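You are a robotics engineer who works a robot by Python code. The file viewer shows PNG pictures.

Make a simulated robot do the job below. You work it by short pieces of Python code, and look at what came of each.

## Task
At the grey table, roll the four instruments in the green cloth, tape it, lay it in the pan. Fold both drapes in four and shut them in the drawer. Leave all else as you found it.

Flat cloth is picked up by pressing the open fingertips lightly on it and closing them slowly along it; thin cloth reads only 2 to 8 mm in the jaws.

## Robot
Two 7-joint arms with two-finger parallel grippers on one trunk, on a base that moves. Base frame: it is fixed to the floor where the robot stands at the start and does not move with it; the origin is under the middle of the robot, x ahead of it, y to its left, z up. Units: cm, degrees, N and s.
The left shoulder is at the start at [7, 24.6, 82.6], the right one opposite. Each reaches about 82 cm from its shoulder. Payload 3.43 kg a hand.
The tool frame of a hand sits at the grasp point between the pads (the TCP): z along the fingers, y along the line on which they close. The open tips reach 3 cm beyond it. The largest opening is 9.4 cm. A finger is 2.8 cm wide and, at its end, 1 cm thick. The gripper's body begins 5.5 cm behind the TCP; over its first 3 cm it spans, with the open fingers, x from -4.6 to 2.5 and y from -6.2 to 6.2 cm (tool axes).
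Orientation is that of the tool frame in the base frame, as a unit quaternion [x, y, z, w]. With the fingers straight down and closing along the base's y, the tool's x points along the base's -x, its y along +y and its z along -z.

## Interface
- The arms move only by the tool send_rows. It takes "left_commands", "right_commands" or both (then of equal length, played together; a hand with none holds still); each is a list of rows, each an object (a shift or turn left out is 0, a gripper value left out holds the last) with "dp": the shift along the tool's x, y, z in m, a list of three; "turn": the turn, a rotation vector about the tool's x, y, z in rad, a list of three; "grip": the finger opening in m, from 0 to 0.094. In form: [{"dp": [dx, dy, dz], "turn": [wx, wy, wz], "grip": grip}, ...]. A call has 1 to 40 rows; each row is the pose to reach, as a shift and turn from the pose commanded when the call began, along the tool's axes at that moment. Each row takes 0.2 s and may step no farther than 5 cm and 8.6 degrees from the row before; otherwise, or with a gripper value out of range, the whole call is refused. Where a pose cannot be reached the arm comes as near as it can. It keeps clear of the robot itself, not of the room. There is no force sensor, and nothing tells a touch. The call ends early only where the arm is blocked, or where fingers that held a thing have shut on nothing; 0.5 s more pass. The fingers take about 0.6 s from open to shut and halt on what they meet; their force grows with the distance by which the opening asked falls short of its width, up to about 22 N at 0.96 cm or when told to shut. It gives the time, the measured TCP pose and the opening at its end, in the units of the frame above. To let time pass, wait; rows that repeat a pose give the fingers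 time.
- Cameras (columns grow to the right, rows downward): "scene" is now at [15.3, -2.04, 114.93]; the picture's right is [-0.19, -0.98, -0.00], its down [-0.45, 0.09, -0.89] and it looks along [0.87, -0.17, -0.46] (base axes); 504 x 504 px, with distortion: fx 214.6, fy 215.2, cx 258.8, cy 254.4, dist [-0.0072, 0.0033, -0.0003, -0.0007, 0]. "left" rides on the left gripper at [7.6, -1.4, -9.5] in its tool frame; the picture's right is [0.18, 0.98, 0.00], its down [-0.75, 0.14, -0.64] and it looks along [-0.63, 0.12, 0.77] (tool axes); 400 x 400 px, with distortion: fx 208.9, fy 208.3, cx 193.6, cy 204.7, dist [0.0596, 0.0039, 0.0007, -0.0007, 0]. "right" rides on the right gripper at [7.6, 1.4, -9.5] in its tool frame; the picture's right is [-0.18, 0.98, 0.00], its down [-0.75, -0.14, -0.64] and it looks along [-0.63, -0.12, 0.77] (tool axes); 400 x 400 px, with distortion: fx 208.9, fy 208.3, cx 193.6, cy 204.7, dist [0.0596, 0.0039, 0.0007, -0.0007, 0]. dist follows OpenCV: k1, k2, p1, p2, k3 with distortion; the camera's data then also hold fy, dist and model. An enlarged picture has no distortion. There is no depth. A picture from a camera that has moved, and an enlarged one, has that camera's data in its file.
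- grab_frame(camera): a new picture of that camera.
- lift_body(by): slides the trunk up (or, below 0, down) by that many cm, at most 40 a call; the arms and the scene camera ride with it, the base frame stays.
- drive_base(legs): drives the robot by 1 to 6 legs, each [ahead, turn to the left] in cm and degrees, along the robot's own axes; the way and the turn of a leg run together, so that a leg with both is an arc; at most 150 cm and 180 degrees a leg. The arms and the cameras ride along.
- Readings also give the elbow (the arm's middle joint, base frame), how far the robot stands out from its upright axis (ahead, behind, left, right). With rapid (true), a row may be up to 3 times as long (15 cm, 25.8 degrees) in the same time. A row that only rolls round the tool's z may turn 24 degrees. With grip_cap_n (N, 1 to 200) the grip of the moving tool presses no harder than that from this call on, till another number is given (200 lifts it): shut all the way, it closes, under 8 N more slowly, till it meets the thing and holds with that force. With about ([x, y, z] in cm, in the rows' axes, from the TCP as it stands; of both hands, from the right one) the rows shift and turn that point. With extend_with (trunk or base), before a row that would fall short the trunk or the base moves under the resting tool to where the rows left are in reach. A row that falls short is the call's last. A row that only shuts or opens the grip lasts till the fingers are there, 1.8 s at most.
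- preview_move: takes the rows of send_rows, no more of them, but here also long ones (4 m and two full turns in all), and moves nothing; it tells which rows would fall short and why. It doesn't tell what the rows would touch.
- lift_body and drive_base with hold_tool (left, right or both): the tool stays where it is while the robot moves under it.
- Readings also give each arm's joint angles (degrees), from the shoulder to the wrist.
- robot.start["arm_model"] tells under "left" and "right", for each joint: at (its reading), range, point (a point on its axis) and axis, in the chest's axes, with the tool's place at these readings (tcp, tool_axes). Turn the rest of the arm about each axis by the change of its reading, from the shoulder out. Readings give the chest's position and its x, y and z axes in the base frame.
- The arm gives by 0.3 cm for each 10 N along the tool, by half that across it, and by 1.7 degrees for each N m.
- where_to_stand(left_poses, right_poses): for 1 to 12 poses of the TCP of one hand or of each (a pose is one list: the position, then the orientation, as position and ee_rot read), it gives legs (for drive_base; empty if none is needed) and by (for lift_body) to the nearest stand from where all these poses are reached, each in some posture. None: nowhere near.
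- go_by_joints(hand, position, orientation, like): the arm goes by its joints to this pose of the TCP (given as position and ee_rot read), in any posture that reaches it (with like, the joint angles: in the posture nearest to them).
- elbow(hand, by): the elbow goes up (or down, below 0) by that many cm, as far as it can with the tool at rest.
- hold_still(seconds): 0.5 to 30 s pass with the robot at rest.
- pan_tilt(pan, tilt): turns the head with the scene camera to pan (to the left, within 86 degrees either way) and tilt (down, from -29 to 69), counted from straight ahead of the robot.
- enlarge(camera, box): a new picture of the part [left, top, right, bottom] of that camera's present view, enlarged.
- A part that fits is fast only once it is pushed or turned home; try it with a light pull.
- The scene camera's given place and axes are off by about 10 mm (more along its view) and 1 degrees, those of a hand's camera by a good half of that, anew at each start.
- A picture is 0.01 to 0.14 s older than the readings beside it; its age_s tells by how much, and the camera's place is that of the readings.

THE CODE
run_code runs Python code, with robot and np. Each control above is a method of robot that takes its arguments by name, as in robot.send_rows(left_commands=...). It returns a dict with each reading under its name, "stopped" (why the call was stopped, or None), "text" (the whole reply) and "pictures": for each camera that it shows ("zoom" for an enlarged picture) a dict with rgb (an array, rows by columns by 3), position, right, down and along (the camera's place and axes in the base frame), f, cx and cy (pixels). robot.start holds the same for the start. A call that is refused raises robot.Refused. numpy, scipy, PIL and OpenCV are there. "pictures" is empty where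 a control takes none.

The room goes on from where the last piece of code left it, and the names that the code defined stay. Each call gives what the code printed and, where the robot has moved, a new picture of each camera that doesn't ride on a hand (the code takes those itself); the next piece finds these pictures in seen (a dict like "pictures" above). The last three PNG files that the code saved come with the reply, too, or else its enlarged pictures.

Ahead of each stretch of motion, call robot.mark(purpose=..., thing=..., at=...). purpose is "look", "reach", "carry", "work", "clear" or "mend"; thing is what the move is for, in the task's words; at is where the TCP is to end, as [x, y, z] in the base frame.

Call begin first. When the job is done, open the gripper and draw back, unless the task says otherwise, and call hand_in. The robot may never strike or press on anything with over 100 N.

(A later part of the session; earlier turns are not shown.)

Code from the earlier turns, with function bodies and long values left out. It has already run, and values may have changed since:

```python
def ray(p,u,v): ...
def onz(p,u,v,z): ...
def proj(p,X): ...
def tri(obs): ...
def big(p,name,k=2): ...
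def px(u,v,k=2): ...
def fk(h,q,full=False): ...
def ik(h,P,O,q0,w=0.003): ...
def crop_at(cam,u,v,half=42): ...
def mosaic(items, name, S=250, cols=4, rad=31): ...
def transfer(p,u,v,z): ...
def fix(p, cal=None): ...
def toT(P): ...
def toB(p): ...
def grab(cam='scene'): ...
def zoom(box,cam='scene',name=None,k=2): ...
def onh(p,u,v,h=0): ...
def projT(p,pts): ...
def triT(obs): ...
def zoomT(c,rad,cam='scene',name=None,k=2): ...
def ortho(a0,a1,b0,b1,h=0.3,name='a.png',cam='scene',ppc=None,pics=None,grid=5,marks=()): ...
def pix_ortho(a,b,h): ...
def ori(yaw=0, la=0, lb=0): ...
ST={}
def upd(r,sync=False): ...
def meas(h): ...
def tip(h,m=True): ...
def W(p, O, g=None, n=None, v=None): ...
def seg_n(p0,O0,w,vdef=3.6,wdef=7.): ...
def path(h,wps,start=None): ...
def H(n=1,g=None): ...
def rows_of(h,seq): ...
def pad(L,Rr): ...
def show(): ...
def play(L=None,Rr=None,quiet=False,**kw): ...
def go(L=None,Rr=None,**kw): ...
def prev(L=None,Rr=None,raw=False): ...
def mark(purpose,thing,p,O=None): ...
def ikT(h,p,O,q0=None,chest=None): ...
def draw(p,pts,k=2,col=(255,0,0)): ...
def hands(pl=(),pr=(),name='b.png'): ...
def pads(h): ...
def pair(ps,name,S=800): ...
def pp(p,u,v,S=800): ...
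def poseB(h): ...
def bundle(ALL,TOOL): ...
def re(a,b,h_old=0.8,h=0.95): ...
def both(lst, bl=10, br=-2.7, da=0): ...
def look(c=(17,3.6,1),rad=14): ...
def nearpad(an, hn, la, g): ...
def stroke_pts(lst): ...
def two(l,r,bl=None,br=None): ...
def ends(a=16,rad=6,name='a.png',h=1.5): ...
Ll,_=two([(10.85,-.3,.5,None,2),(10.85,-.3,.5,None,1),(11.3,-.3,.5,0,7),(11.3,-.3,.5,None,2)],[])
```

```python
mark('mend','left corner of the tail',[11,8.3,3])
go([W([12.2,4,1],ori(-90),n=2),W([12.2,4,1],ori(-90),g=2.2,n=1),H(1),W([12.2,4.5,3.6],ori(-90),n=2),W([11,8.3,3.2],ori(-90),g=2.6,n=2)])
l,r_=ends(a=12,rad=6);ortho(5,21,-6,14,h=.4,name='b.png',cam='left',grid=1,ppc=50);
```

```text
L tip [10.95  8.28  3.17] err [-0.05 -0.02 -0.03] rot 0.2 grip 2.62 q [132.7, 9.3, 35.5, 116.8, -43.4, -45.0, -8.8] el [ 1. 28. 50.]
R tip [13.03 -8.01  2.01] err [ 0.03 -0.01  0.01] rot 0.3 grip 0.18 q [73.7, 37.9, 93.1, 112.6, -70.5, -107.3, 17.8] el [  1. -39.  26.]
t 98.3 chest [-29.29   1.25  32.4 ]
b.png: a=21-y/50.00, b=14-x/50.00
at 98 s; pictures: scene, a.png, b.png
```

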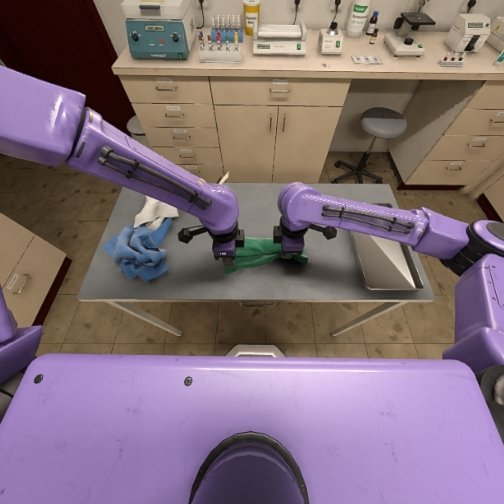

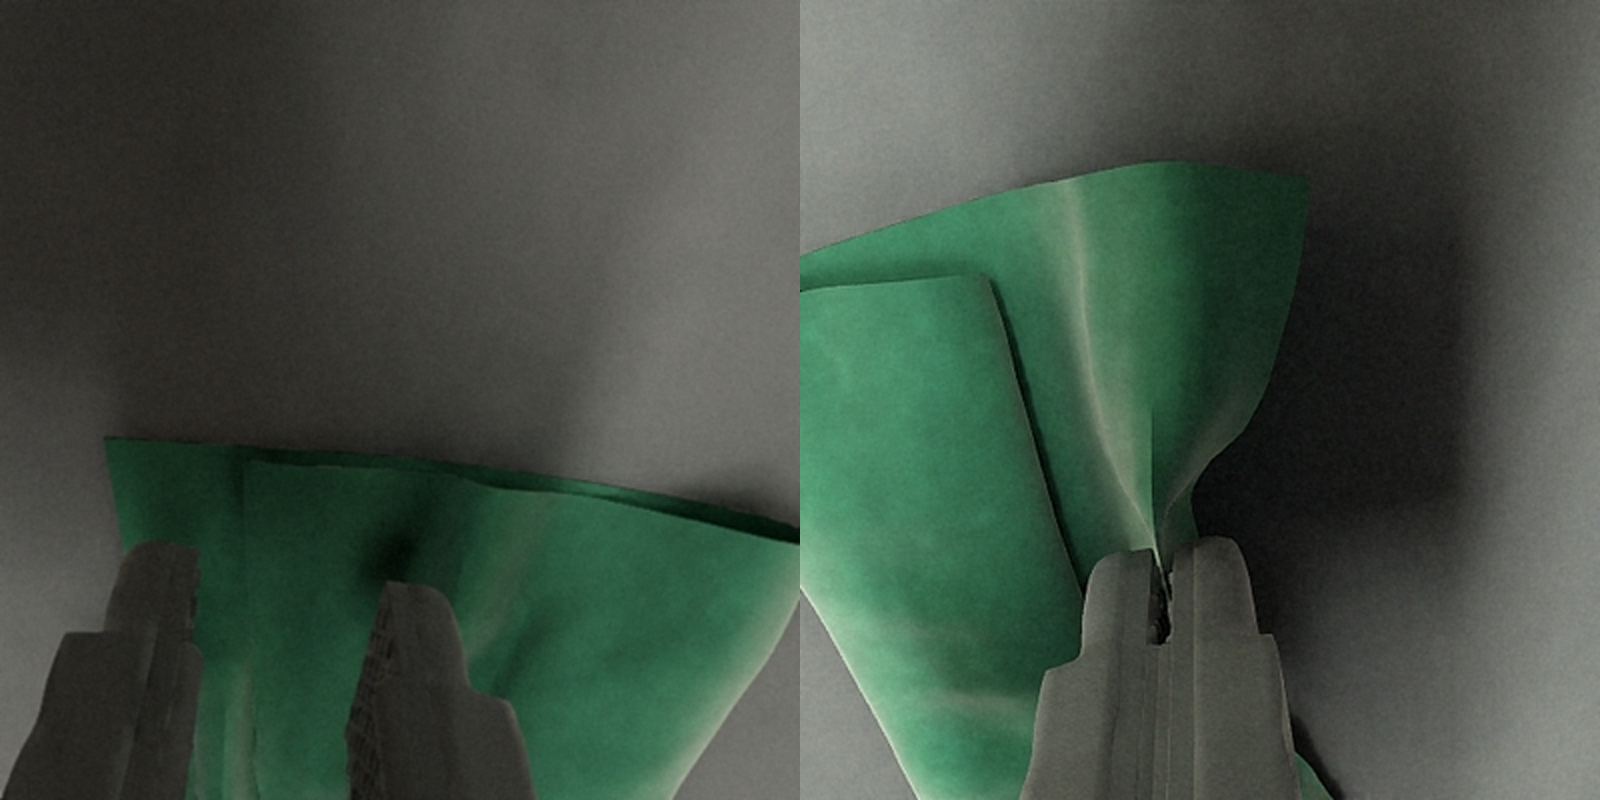

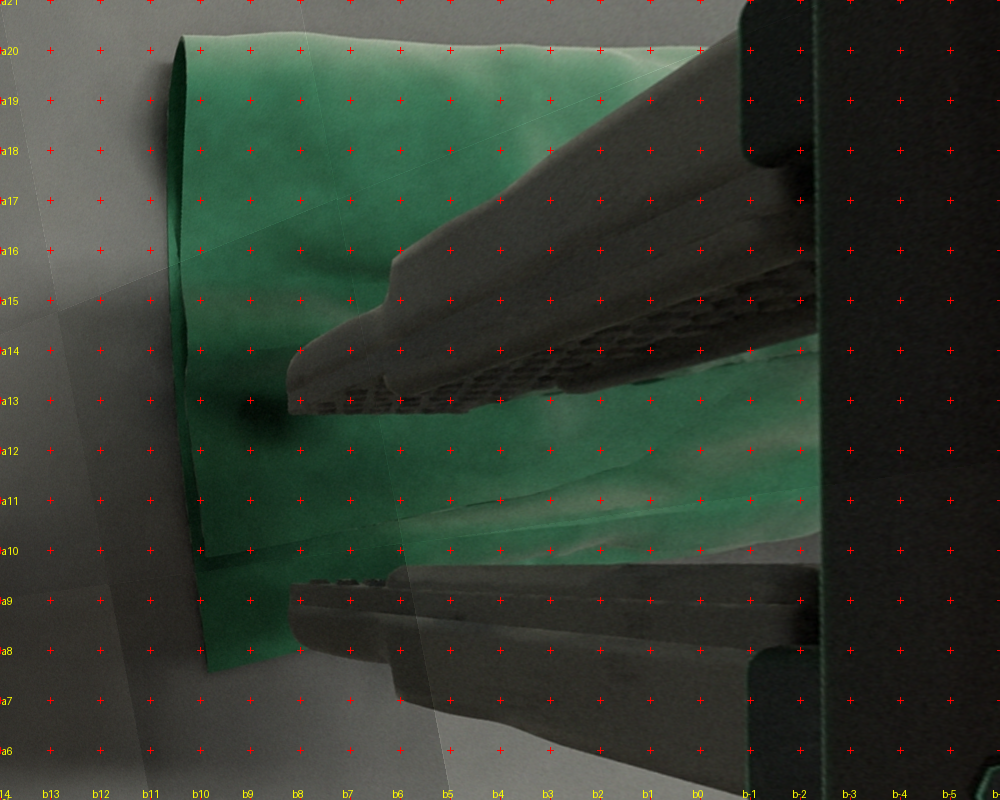

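```python
mark('reach','near edge of the green cloth',[8.6,6.3,-.3])
go([W([8.6,6.3,1.6],ori(6),g=3.4,n=12)],quiet=True)
ortho(5,17,0,12,h=.3,name='b.png',cam='left',grid=1,ppc=70,marks=pads('left'));hands();
```

```text
b.png: a=17-y/70.00, b=12-x/70.00
at 101 s; pictures: scene, b.png
```

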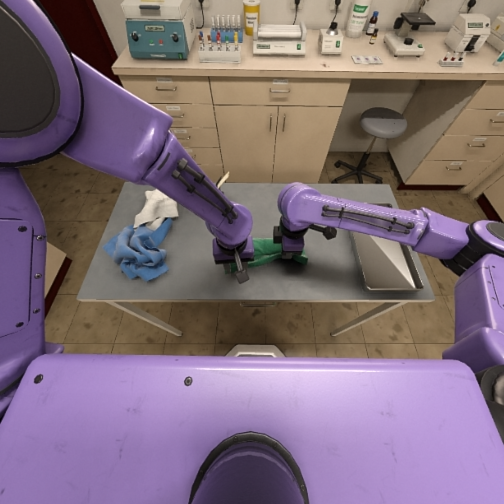

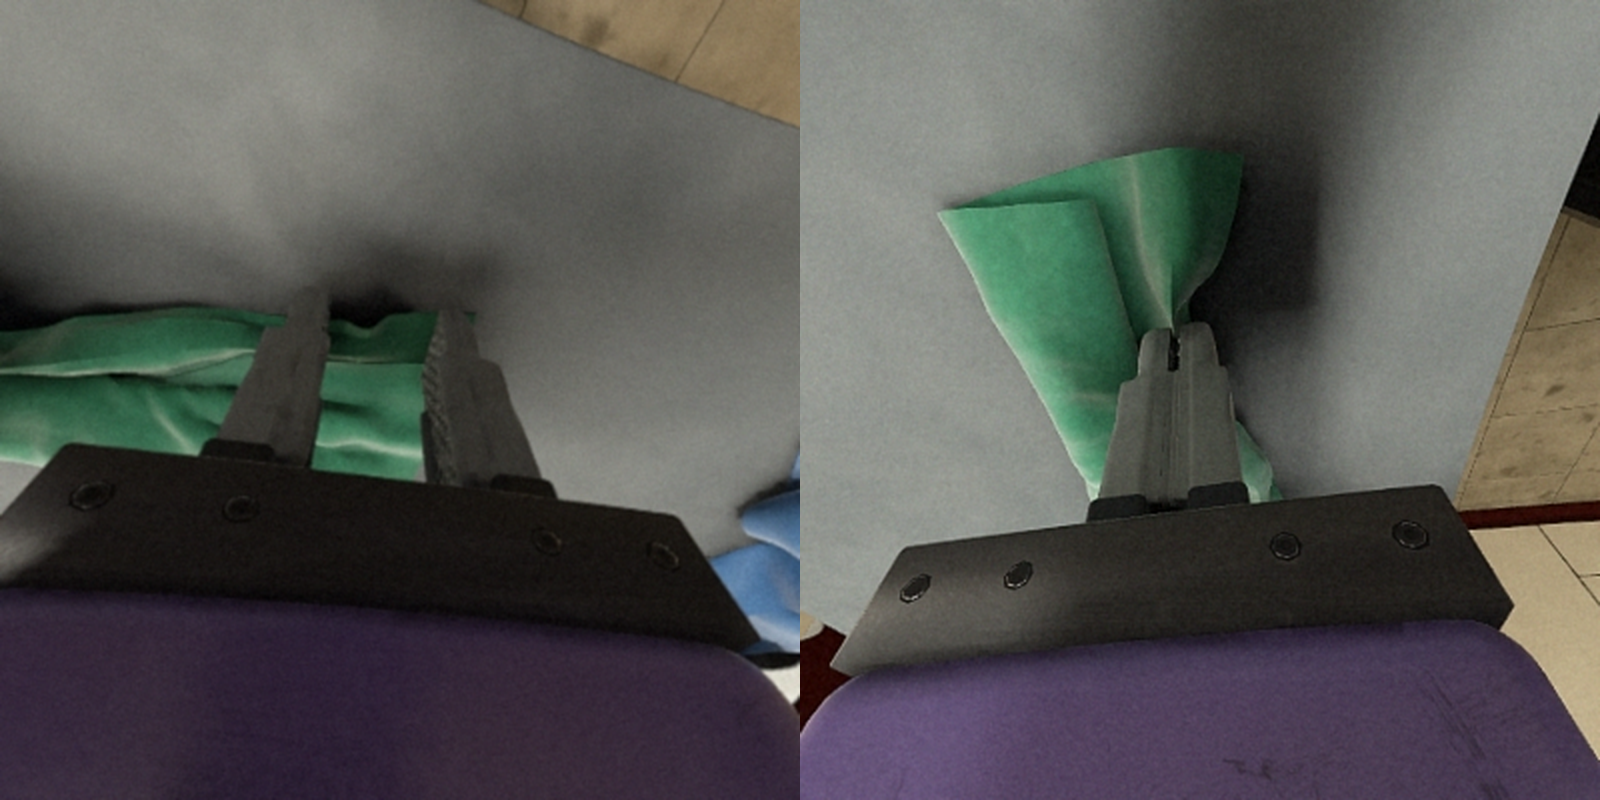

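```python
ortho(5,17,0,12,h=.3,name='a.png',cam='left',grid=1,ppc=70,marks=pads('left'));show()
```

```text
a.png: a=17-y/70.00, b=12-x/70.00
L tip [8.63 6.35 1.58] err [ 0.03  0.05 -0.02] rot 0.2 grip 3.52 q [143.4, -14.6, 27.4, 118.3, -7.2, -27.5, 57.3] el [-3. 17. 53.]
R tip [13.03 -7.99  2.01] err [0.03 0.01 0.01] rot 0.1 grip 0.18 q [73.7, 37.9, 93.1, 112.6, -70.5, -107.2, 17.7] el [  1. -39.  26.]
t 101.3 chest [-29.29   1.27  32.43]
at 101 s; pictures: a.png
```

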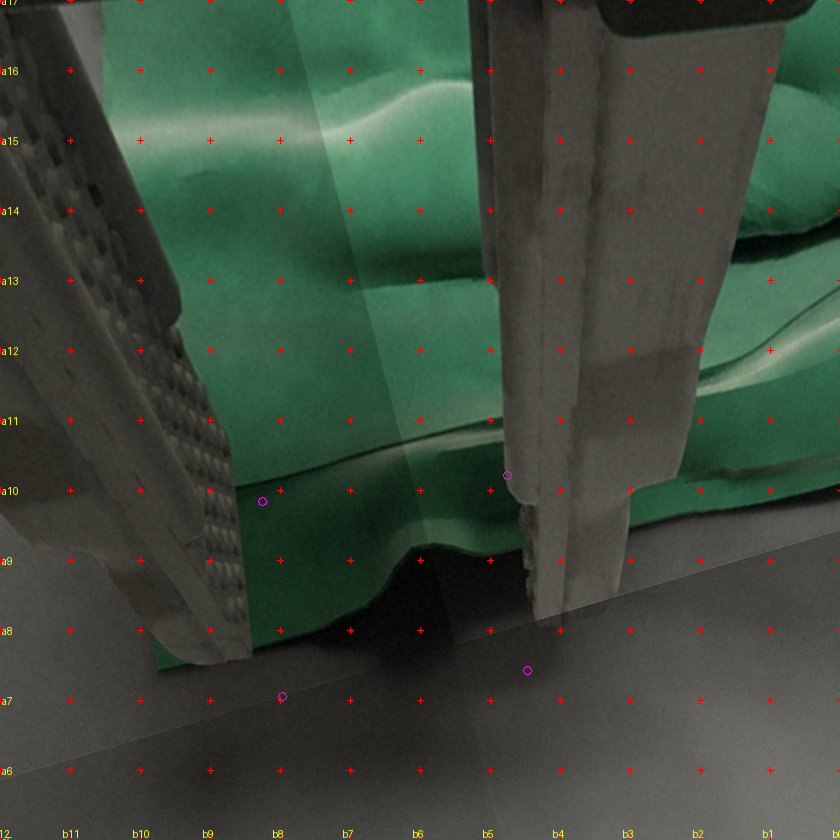

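```python
mark('reach','near edge of the green cloth',[8.55,6.3,-.3])
go([W([8.55,6.3,-.3],ori(10),n=2),H(1),H(7,g=0),H(2)])
if ST['left_gripper_width']>.1:
    mark('work','draw the tail over the roll',[13,5.5,6])
    go([W([10.5,6,3],ori(6),n=3),W([13,5.5,6],ori(2),n=4)],[W([13.5,-8,2.6],ori(90),n=3),W([14.8,-8,4.2],ori(90),n=4)])
hands(name='a.png');zoomT([14,-2,1],14.5,name='b.png');
```

```text
L tip [8.59 6.2  0.05] err [ 0.04 -0.1   0.35] rot 0.5 grip 0.59 q [136.7, -8.1, 29.9, 117.6, -30.1, -28.5, 80.3] el [-1. 20. 51.]
R tip [12.95 -7.97  2.03] err [-0.05  0.03  0.03] rot 0.2 grip 0.18 q [73.7, 37.9, 93.1, 112.6, -70.5, -107.2, 17.7] el [  1. -39.  26.]
t 109.3 chest [-29.38   1.25  32.38]
L tip [12.97  5.5   6.  ] err [-0.03  0.    0.  ] rot 0.1 grip 0.18 q [138.4, 0.2, 34.2, 110.5, -24.5, -45.7, 71.4] el [-1. 24. 52.]
R tip [14.83 -7.98  4.24] err [0.03 0.02 0.04] rot 0.1 grip 0.18 q [77.2, 36.8, 93.7, 109.6, -66.2, -108.8, 16.5] el [  1. -39.  27.]
t 111.3 chest [-29.29   1.27  32.38]
at 111 s; pictures: scene, a.png, b.png
```

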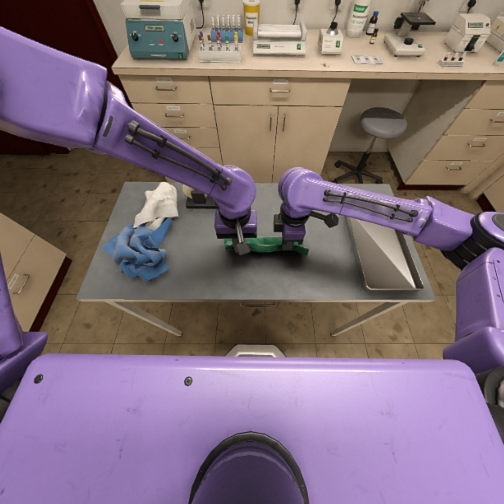

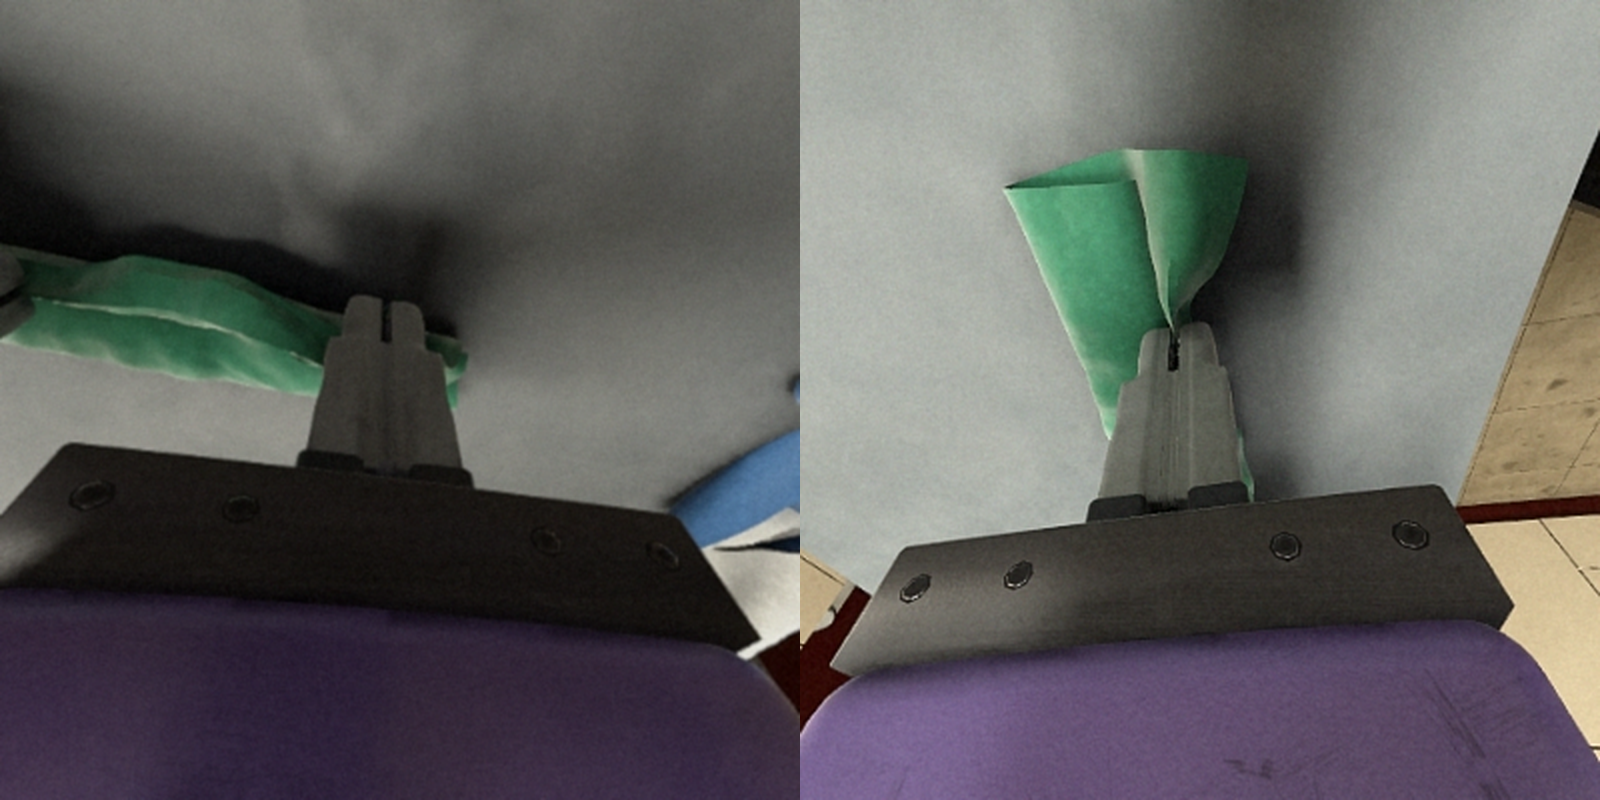

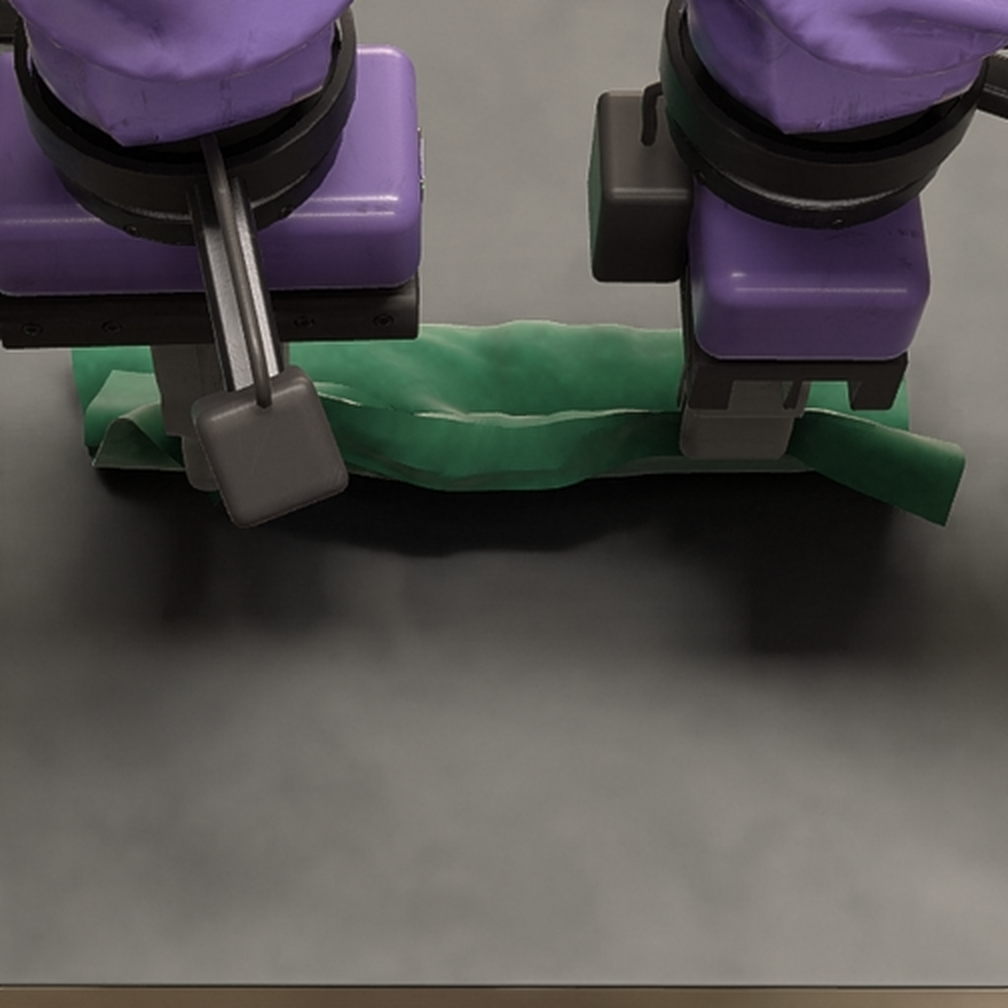

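```python
z1=zoomT([15,7,2],6)
mark('work','draw the tail over the roll',[15,5.5,9.5])
go([W([15,5.5,9.5],ori(0),n=5)],[W([16.6,-8,7.8],ori(90),n=5)])
z2=zoomT([16,7,3],6);pair([z1,z2],'c.png')
ends(a=17,rad=7,h=3);zoomT([16,-2,2],14.5,name='b.png');
```

```text
L tip [14.95  5.49  9.56] err [-0.05 -0.01  0.06] rot 0.2 grip 0.18 q [139.4, 3.9, 36.5, 106.7, -21.9, -54.2, 69.5] el [-1. 26. 53.]
R tip [16.63 -7.98  7.86] err [0.03 0.02 0.06] rot 0.1 grip 0.18 q [81.1, 35.6, 95.6, 106.5, -60.0, -112.7, 16.4] el [  2. -38.  29.]
t 112.8 chest [-29.29   1.28  32.46]
at 113 s; pictures: scene, c.png, a.png, b.png
```

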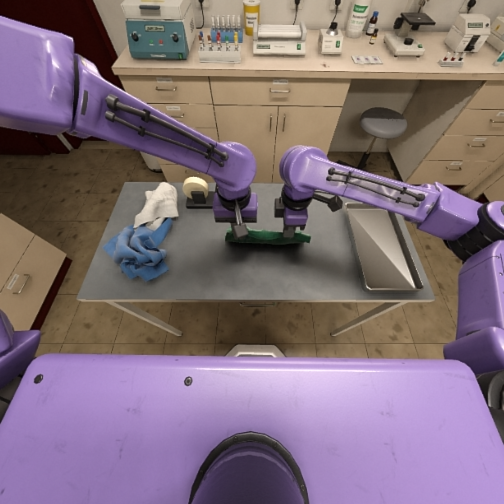

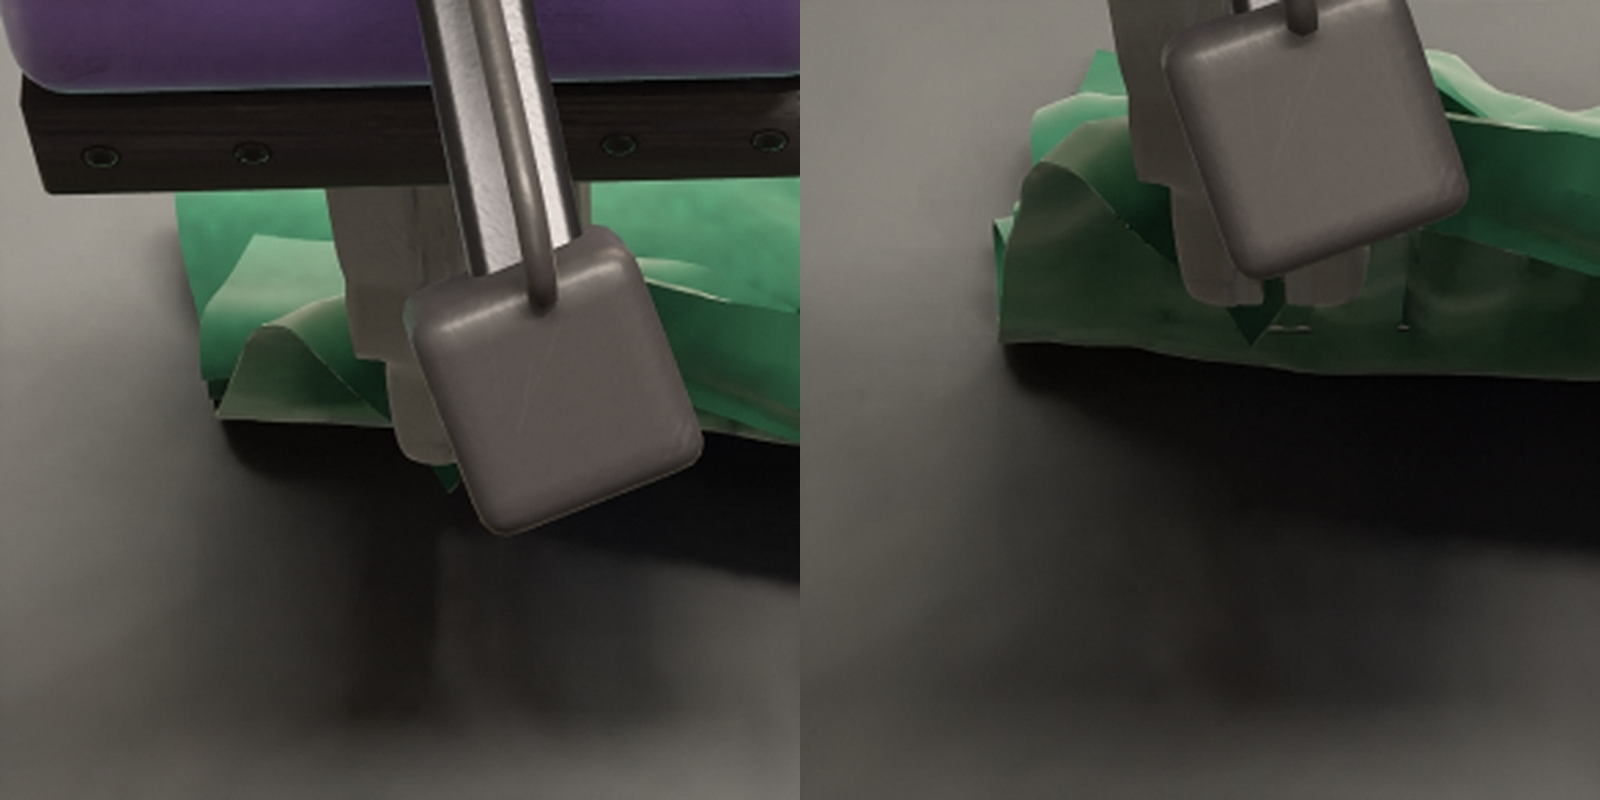

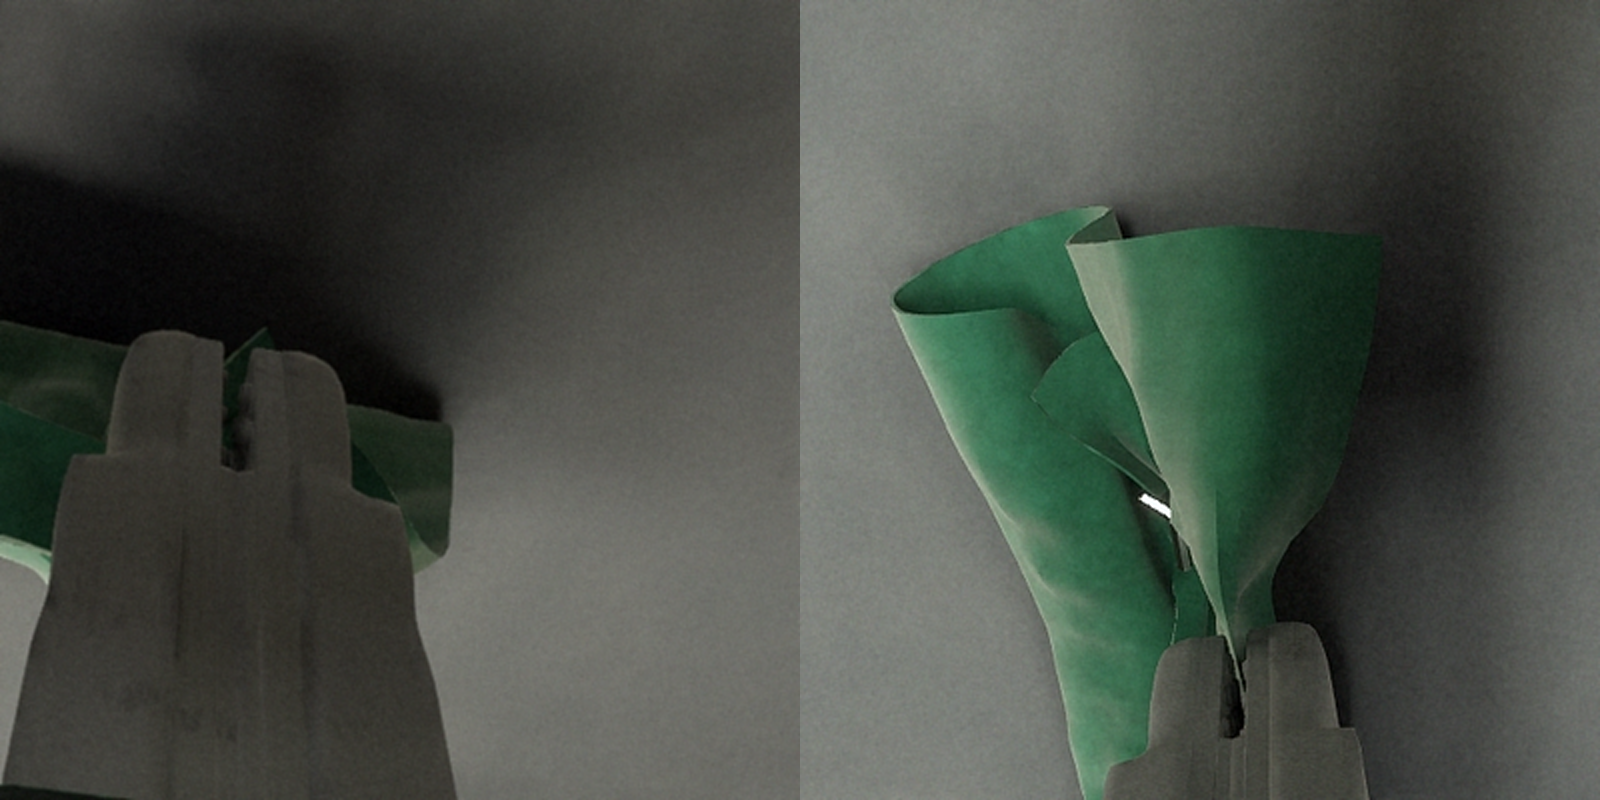

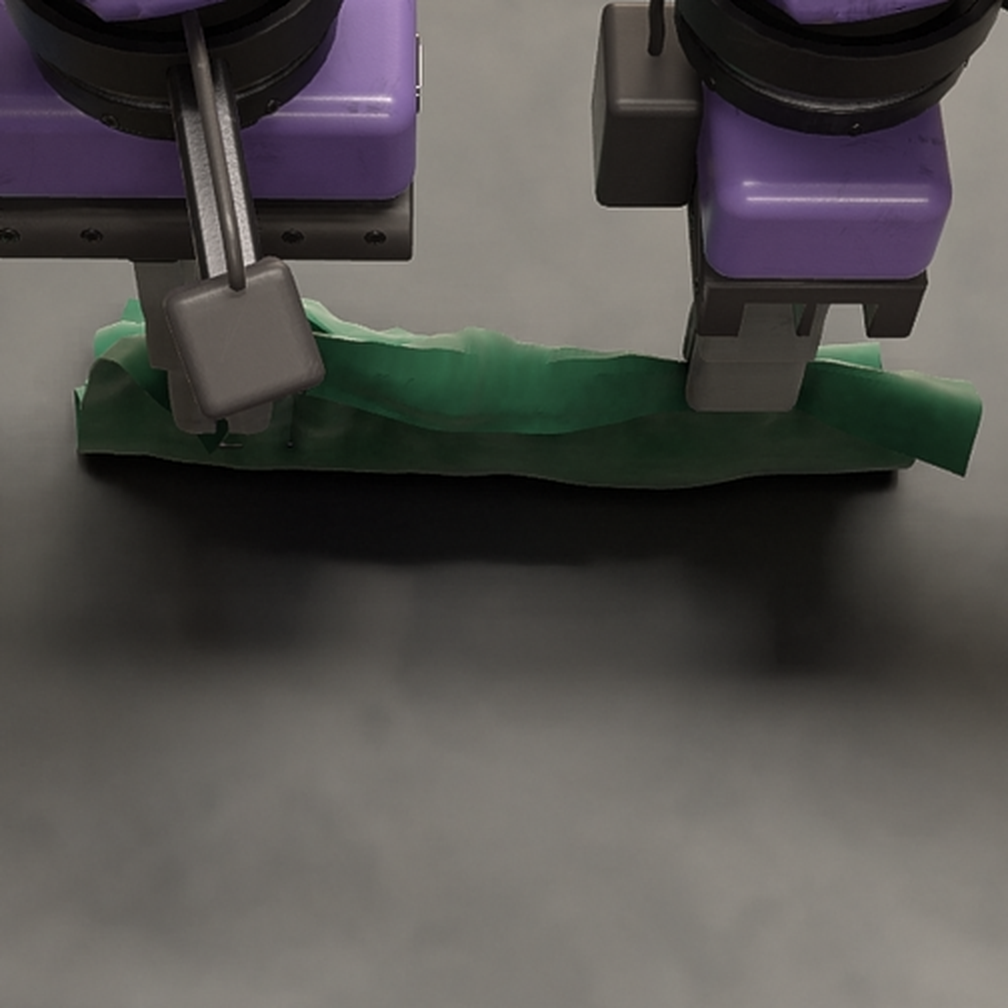

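```python
zz=zoomT([16,-2,2],14.5);print(onh(zz,*px(230,466),.8),onh(zz,*px(750,474),.8))
mark('work','draw the tail over the roll',[23,5.5,.8])
go([W([18.8,5.5,8.8],ori(0,5),n=3),W([21.8,5.5,6.3],ori(0,11),n=3),W([23.2,5.5,3.2],ori(0,17),n=2),W([23.2,5.5,1.0],ori(0,20),n=2)],
   [W([19.4,-8,6.8],ori(90,8),n=3),W([21.3,-8,4.6],ori(90,17),n=3),W([22.0,-8,2.6],ori(90,25),n=2),W([21.8,-8,1.2],ori(90,30),n=2)])
ends(a=20,rad=7,h=1);zoomT([19,-2,2],14.5,name='b.png');
```

```text
[18.03  6.01  0.8 ] [17.88 -9.47  0.8 ]
L tip [23.13  5.53  1.  ] err [-0.07  0.03 -0.  ] rot 0.4 grip 0.18 q [105.4, -2.6, 35.3, 58.6, -2.4, -87.5, 58.9] el [ 6. 22. 38.]
R tip [21.76 -7.99  1.22] err [-0.04  0.01  0.02] rot 0.2 grip 0.2 q [77.5, 11.4, 90.1, 51.3, -31.7, -130.6, -2.3] el [  6. -27.  26.]
t 115.6 chest [-29.31   1.25  32.5 ]
at 117 s; pictures: scene, a.png, b.png
```

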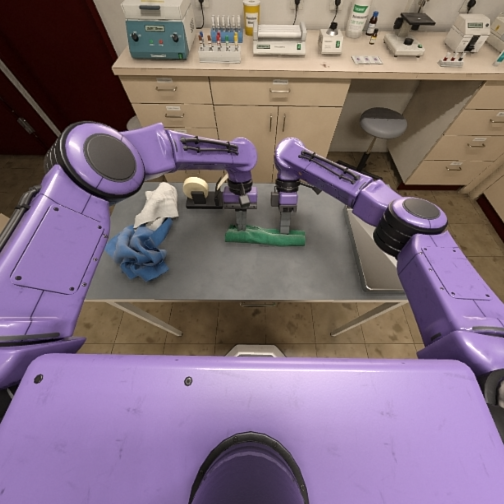

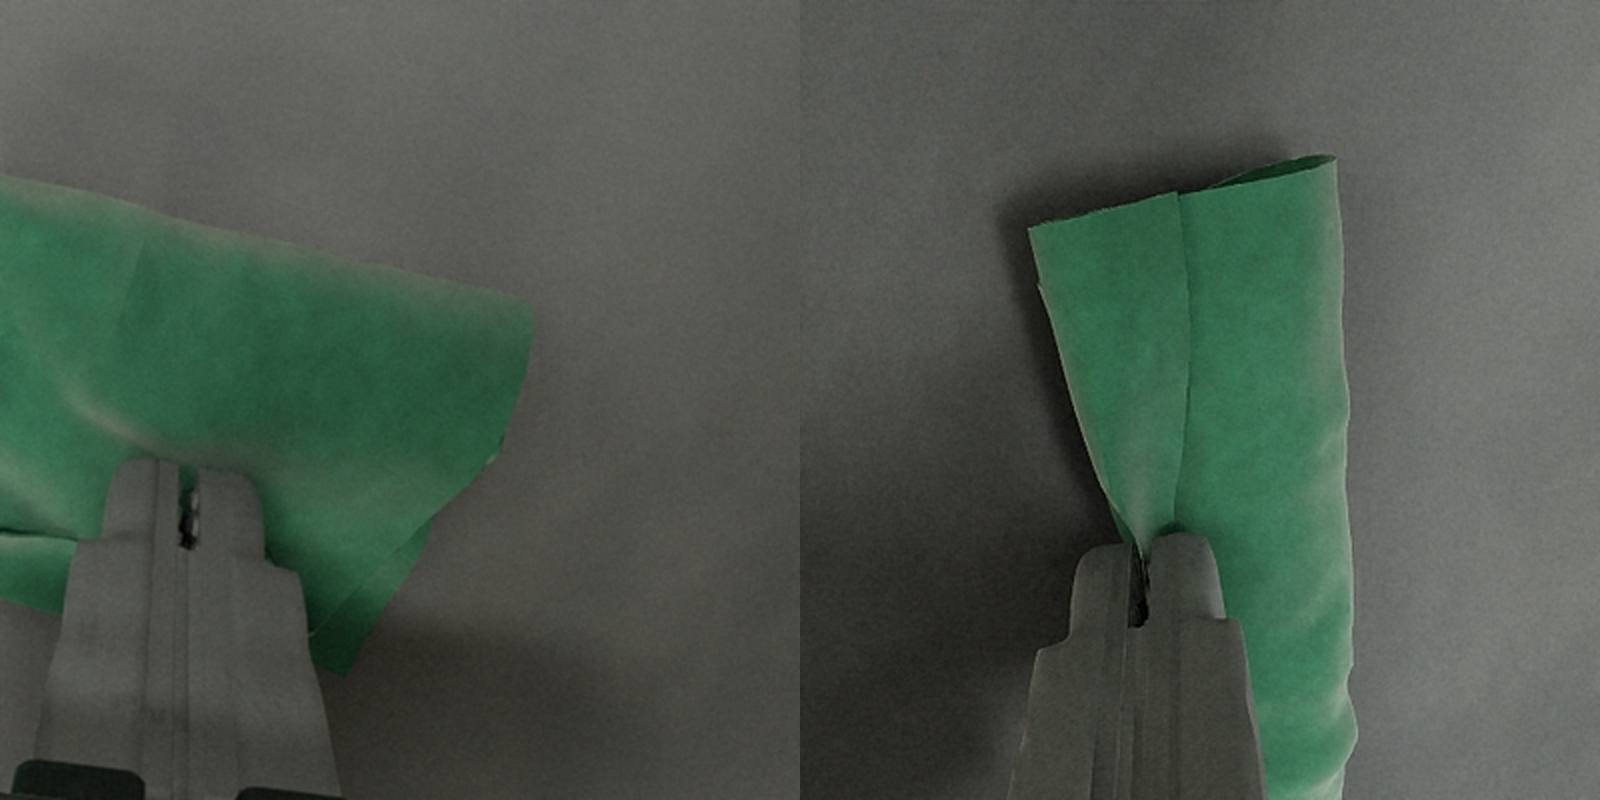

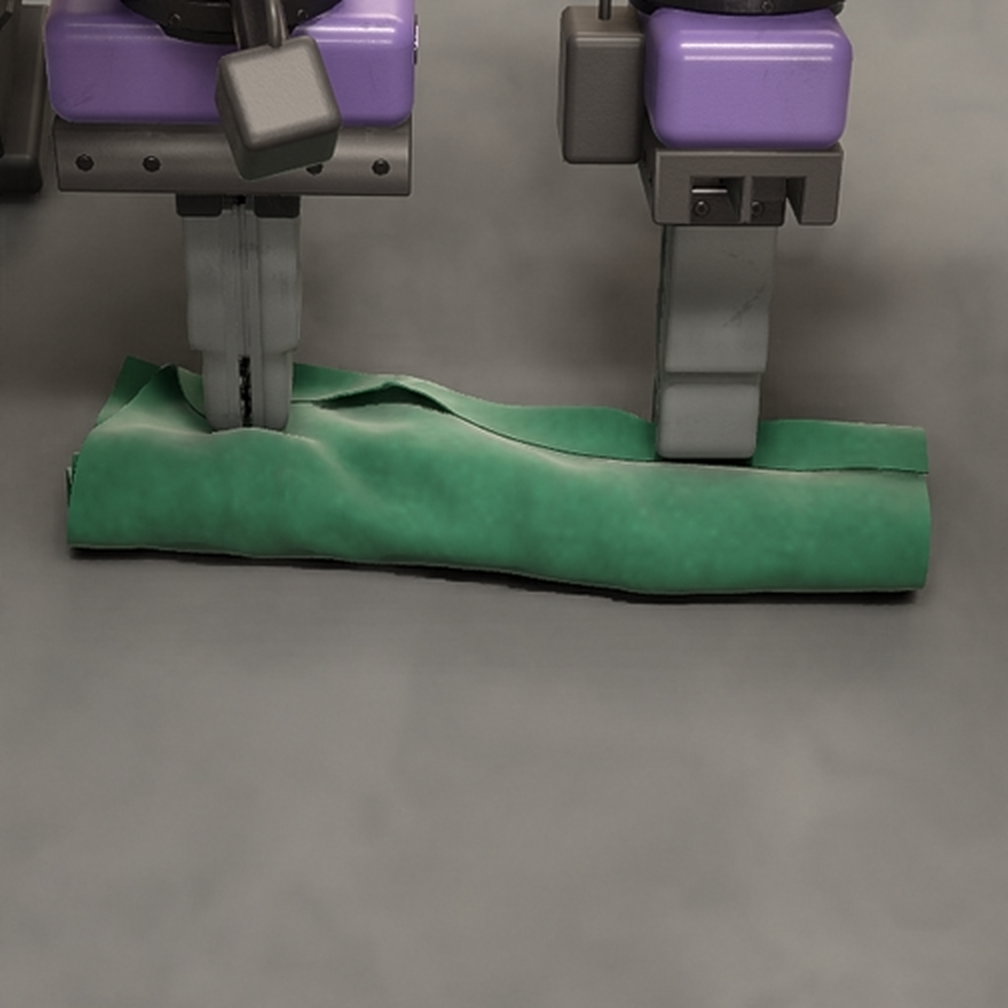

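```python
zoomT([22,7.5,1],4.5,name='a.png');zoomT([22.5,8,1],4.5,'left',name='b.png');zoomT([22,0,1],5,'left',name='c.png');
```

```text
at 121 s; pictures: a.png, b.png, c.png
```

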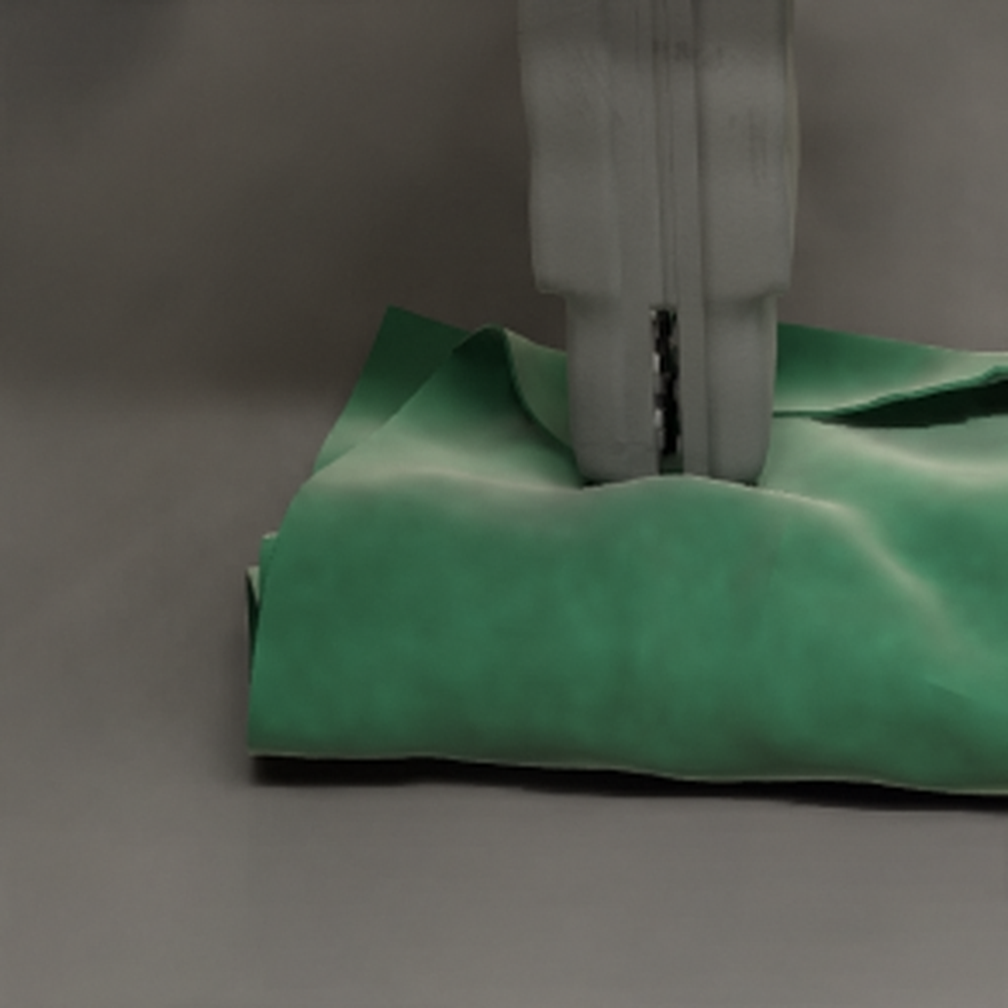

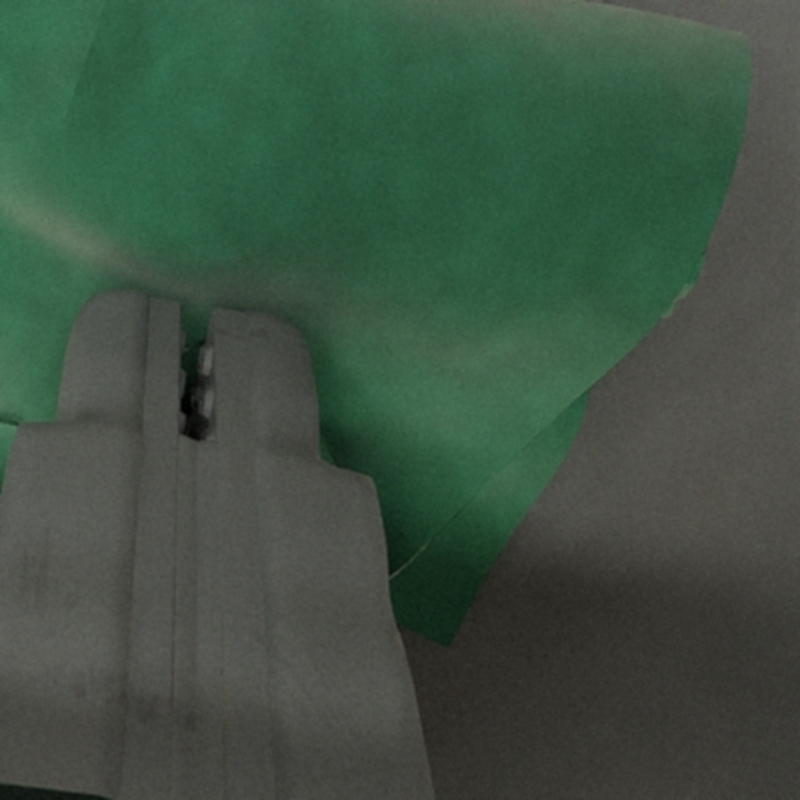

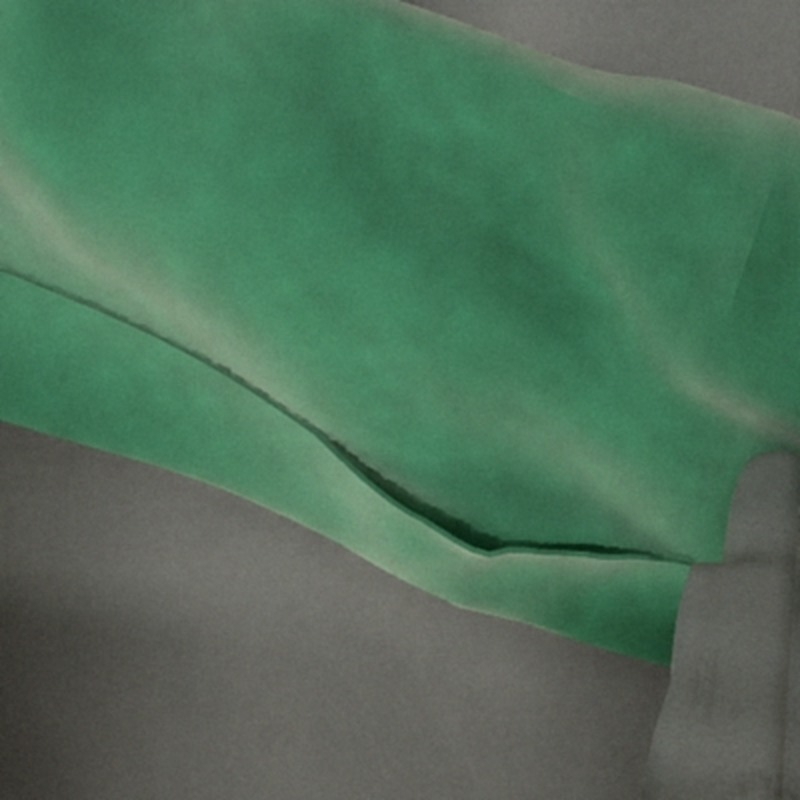

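```python
mark('mend','open the tail of the green cloth',[7.5,5.8,0])
go([W([22,5.5,6],ori(0,11),n=3),W([17,5.5,8.6],ori(0,2),n=3),W([11,5.7,6.6],ori(0,0),n=3),W([7.6,5.8,2.5],ori(0,0),n=3),W([7,5.8,-.2],ori(0,0),n=3),H(3,g=3.6),W([7,5.8,4],ori(0,0),n=2),W([16,13,12],ori(-45,0),n=7)],
   [W([21.3,-8,4.6],ori(90,17),n=3),W([17.5,-8,7],ori(90,4),n=3),W([12.6,-8,5.4],ori(90,0),n=3),W([10.2,-8,2.2],ori(90,0),n=3),W([9.8,-8,-.2],ori(90,0),n=3),W([8.4,-8,-.2],ori(90,0),g=3,n=3),W([8.4,-8,4],ori(90,0),n=2),W([16,-17,12],ori(90,0),n=7)])
hands(name='a.png');zoomT([16,-2,1],15,name='b.png');ortho(2,30,-18,14,h=.4,name='c.png',grid=2);
```

```text
L tip [15.98 12.98 12.01] err [-0.02 -0.02  0.01] rot 0.3 grip 3.63 q [138.9, 23.4, 38.0, 111.7, -32.9, -65.1, 28.0] el [-2. 35. 51.]
R tip [ 16.05 -17.03  12.02] err [ 0.05 -0.03  0.02] rot 0.1 grip 2.97 q [85.5, 51.8, 97.7, 113.8, -52.0, -116.4, 9.6] el [ -3. -45.  31.]
t 126.9 chest [-29.3    1.25  32.36]
c.png: a=30-y/35.71, b=14-x/35.71
at 127 s; pictures: scene, a.png, b.png, c.png
```

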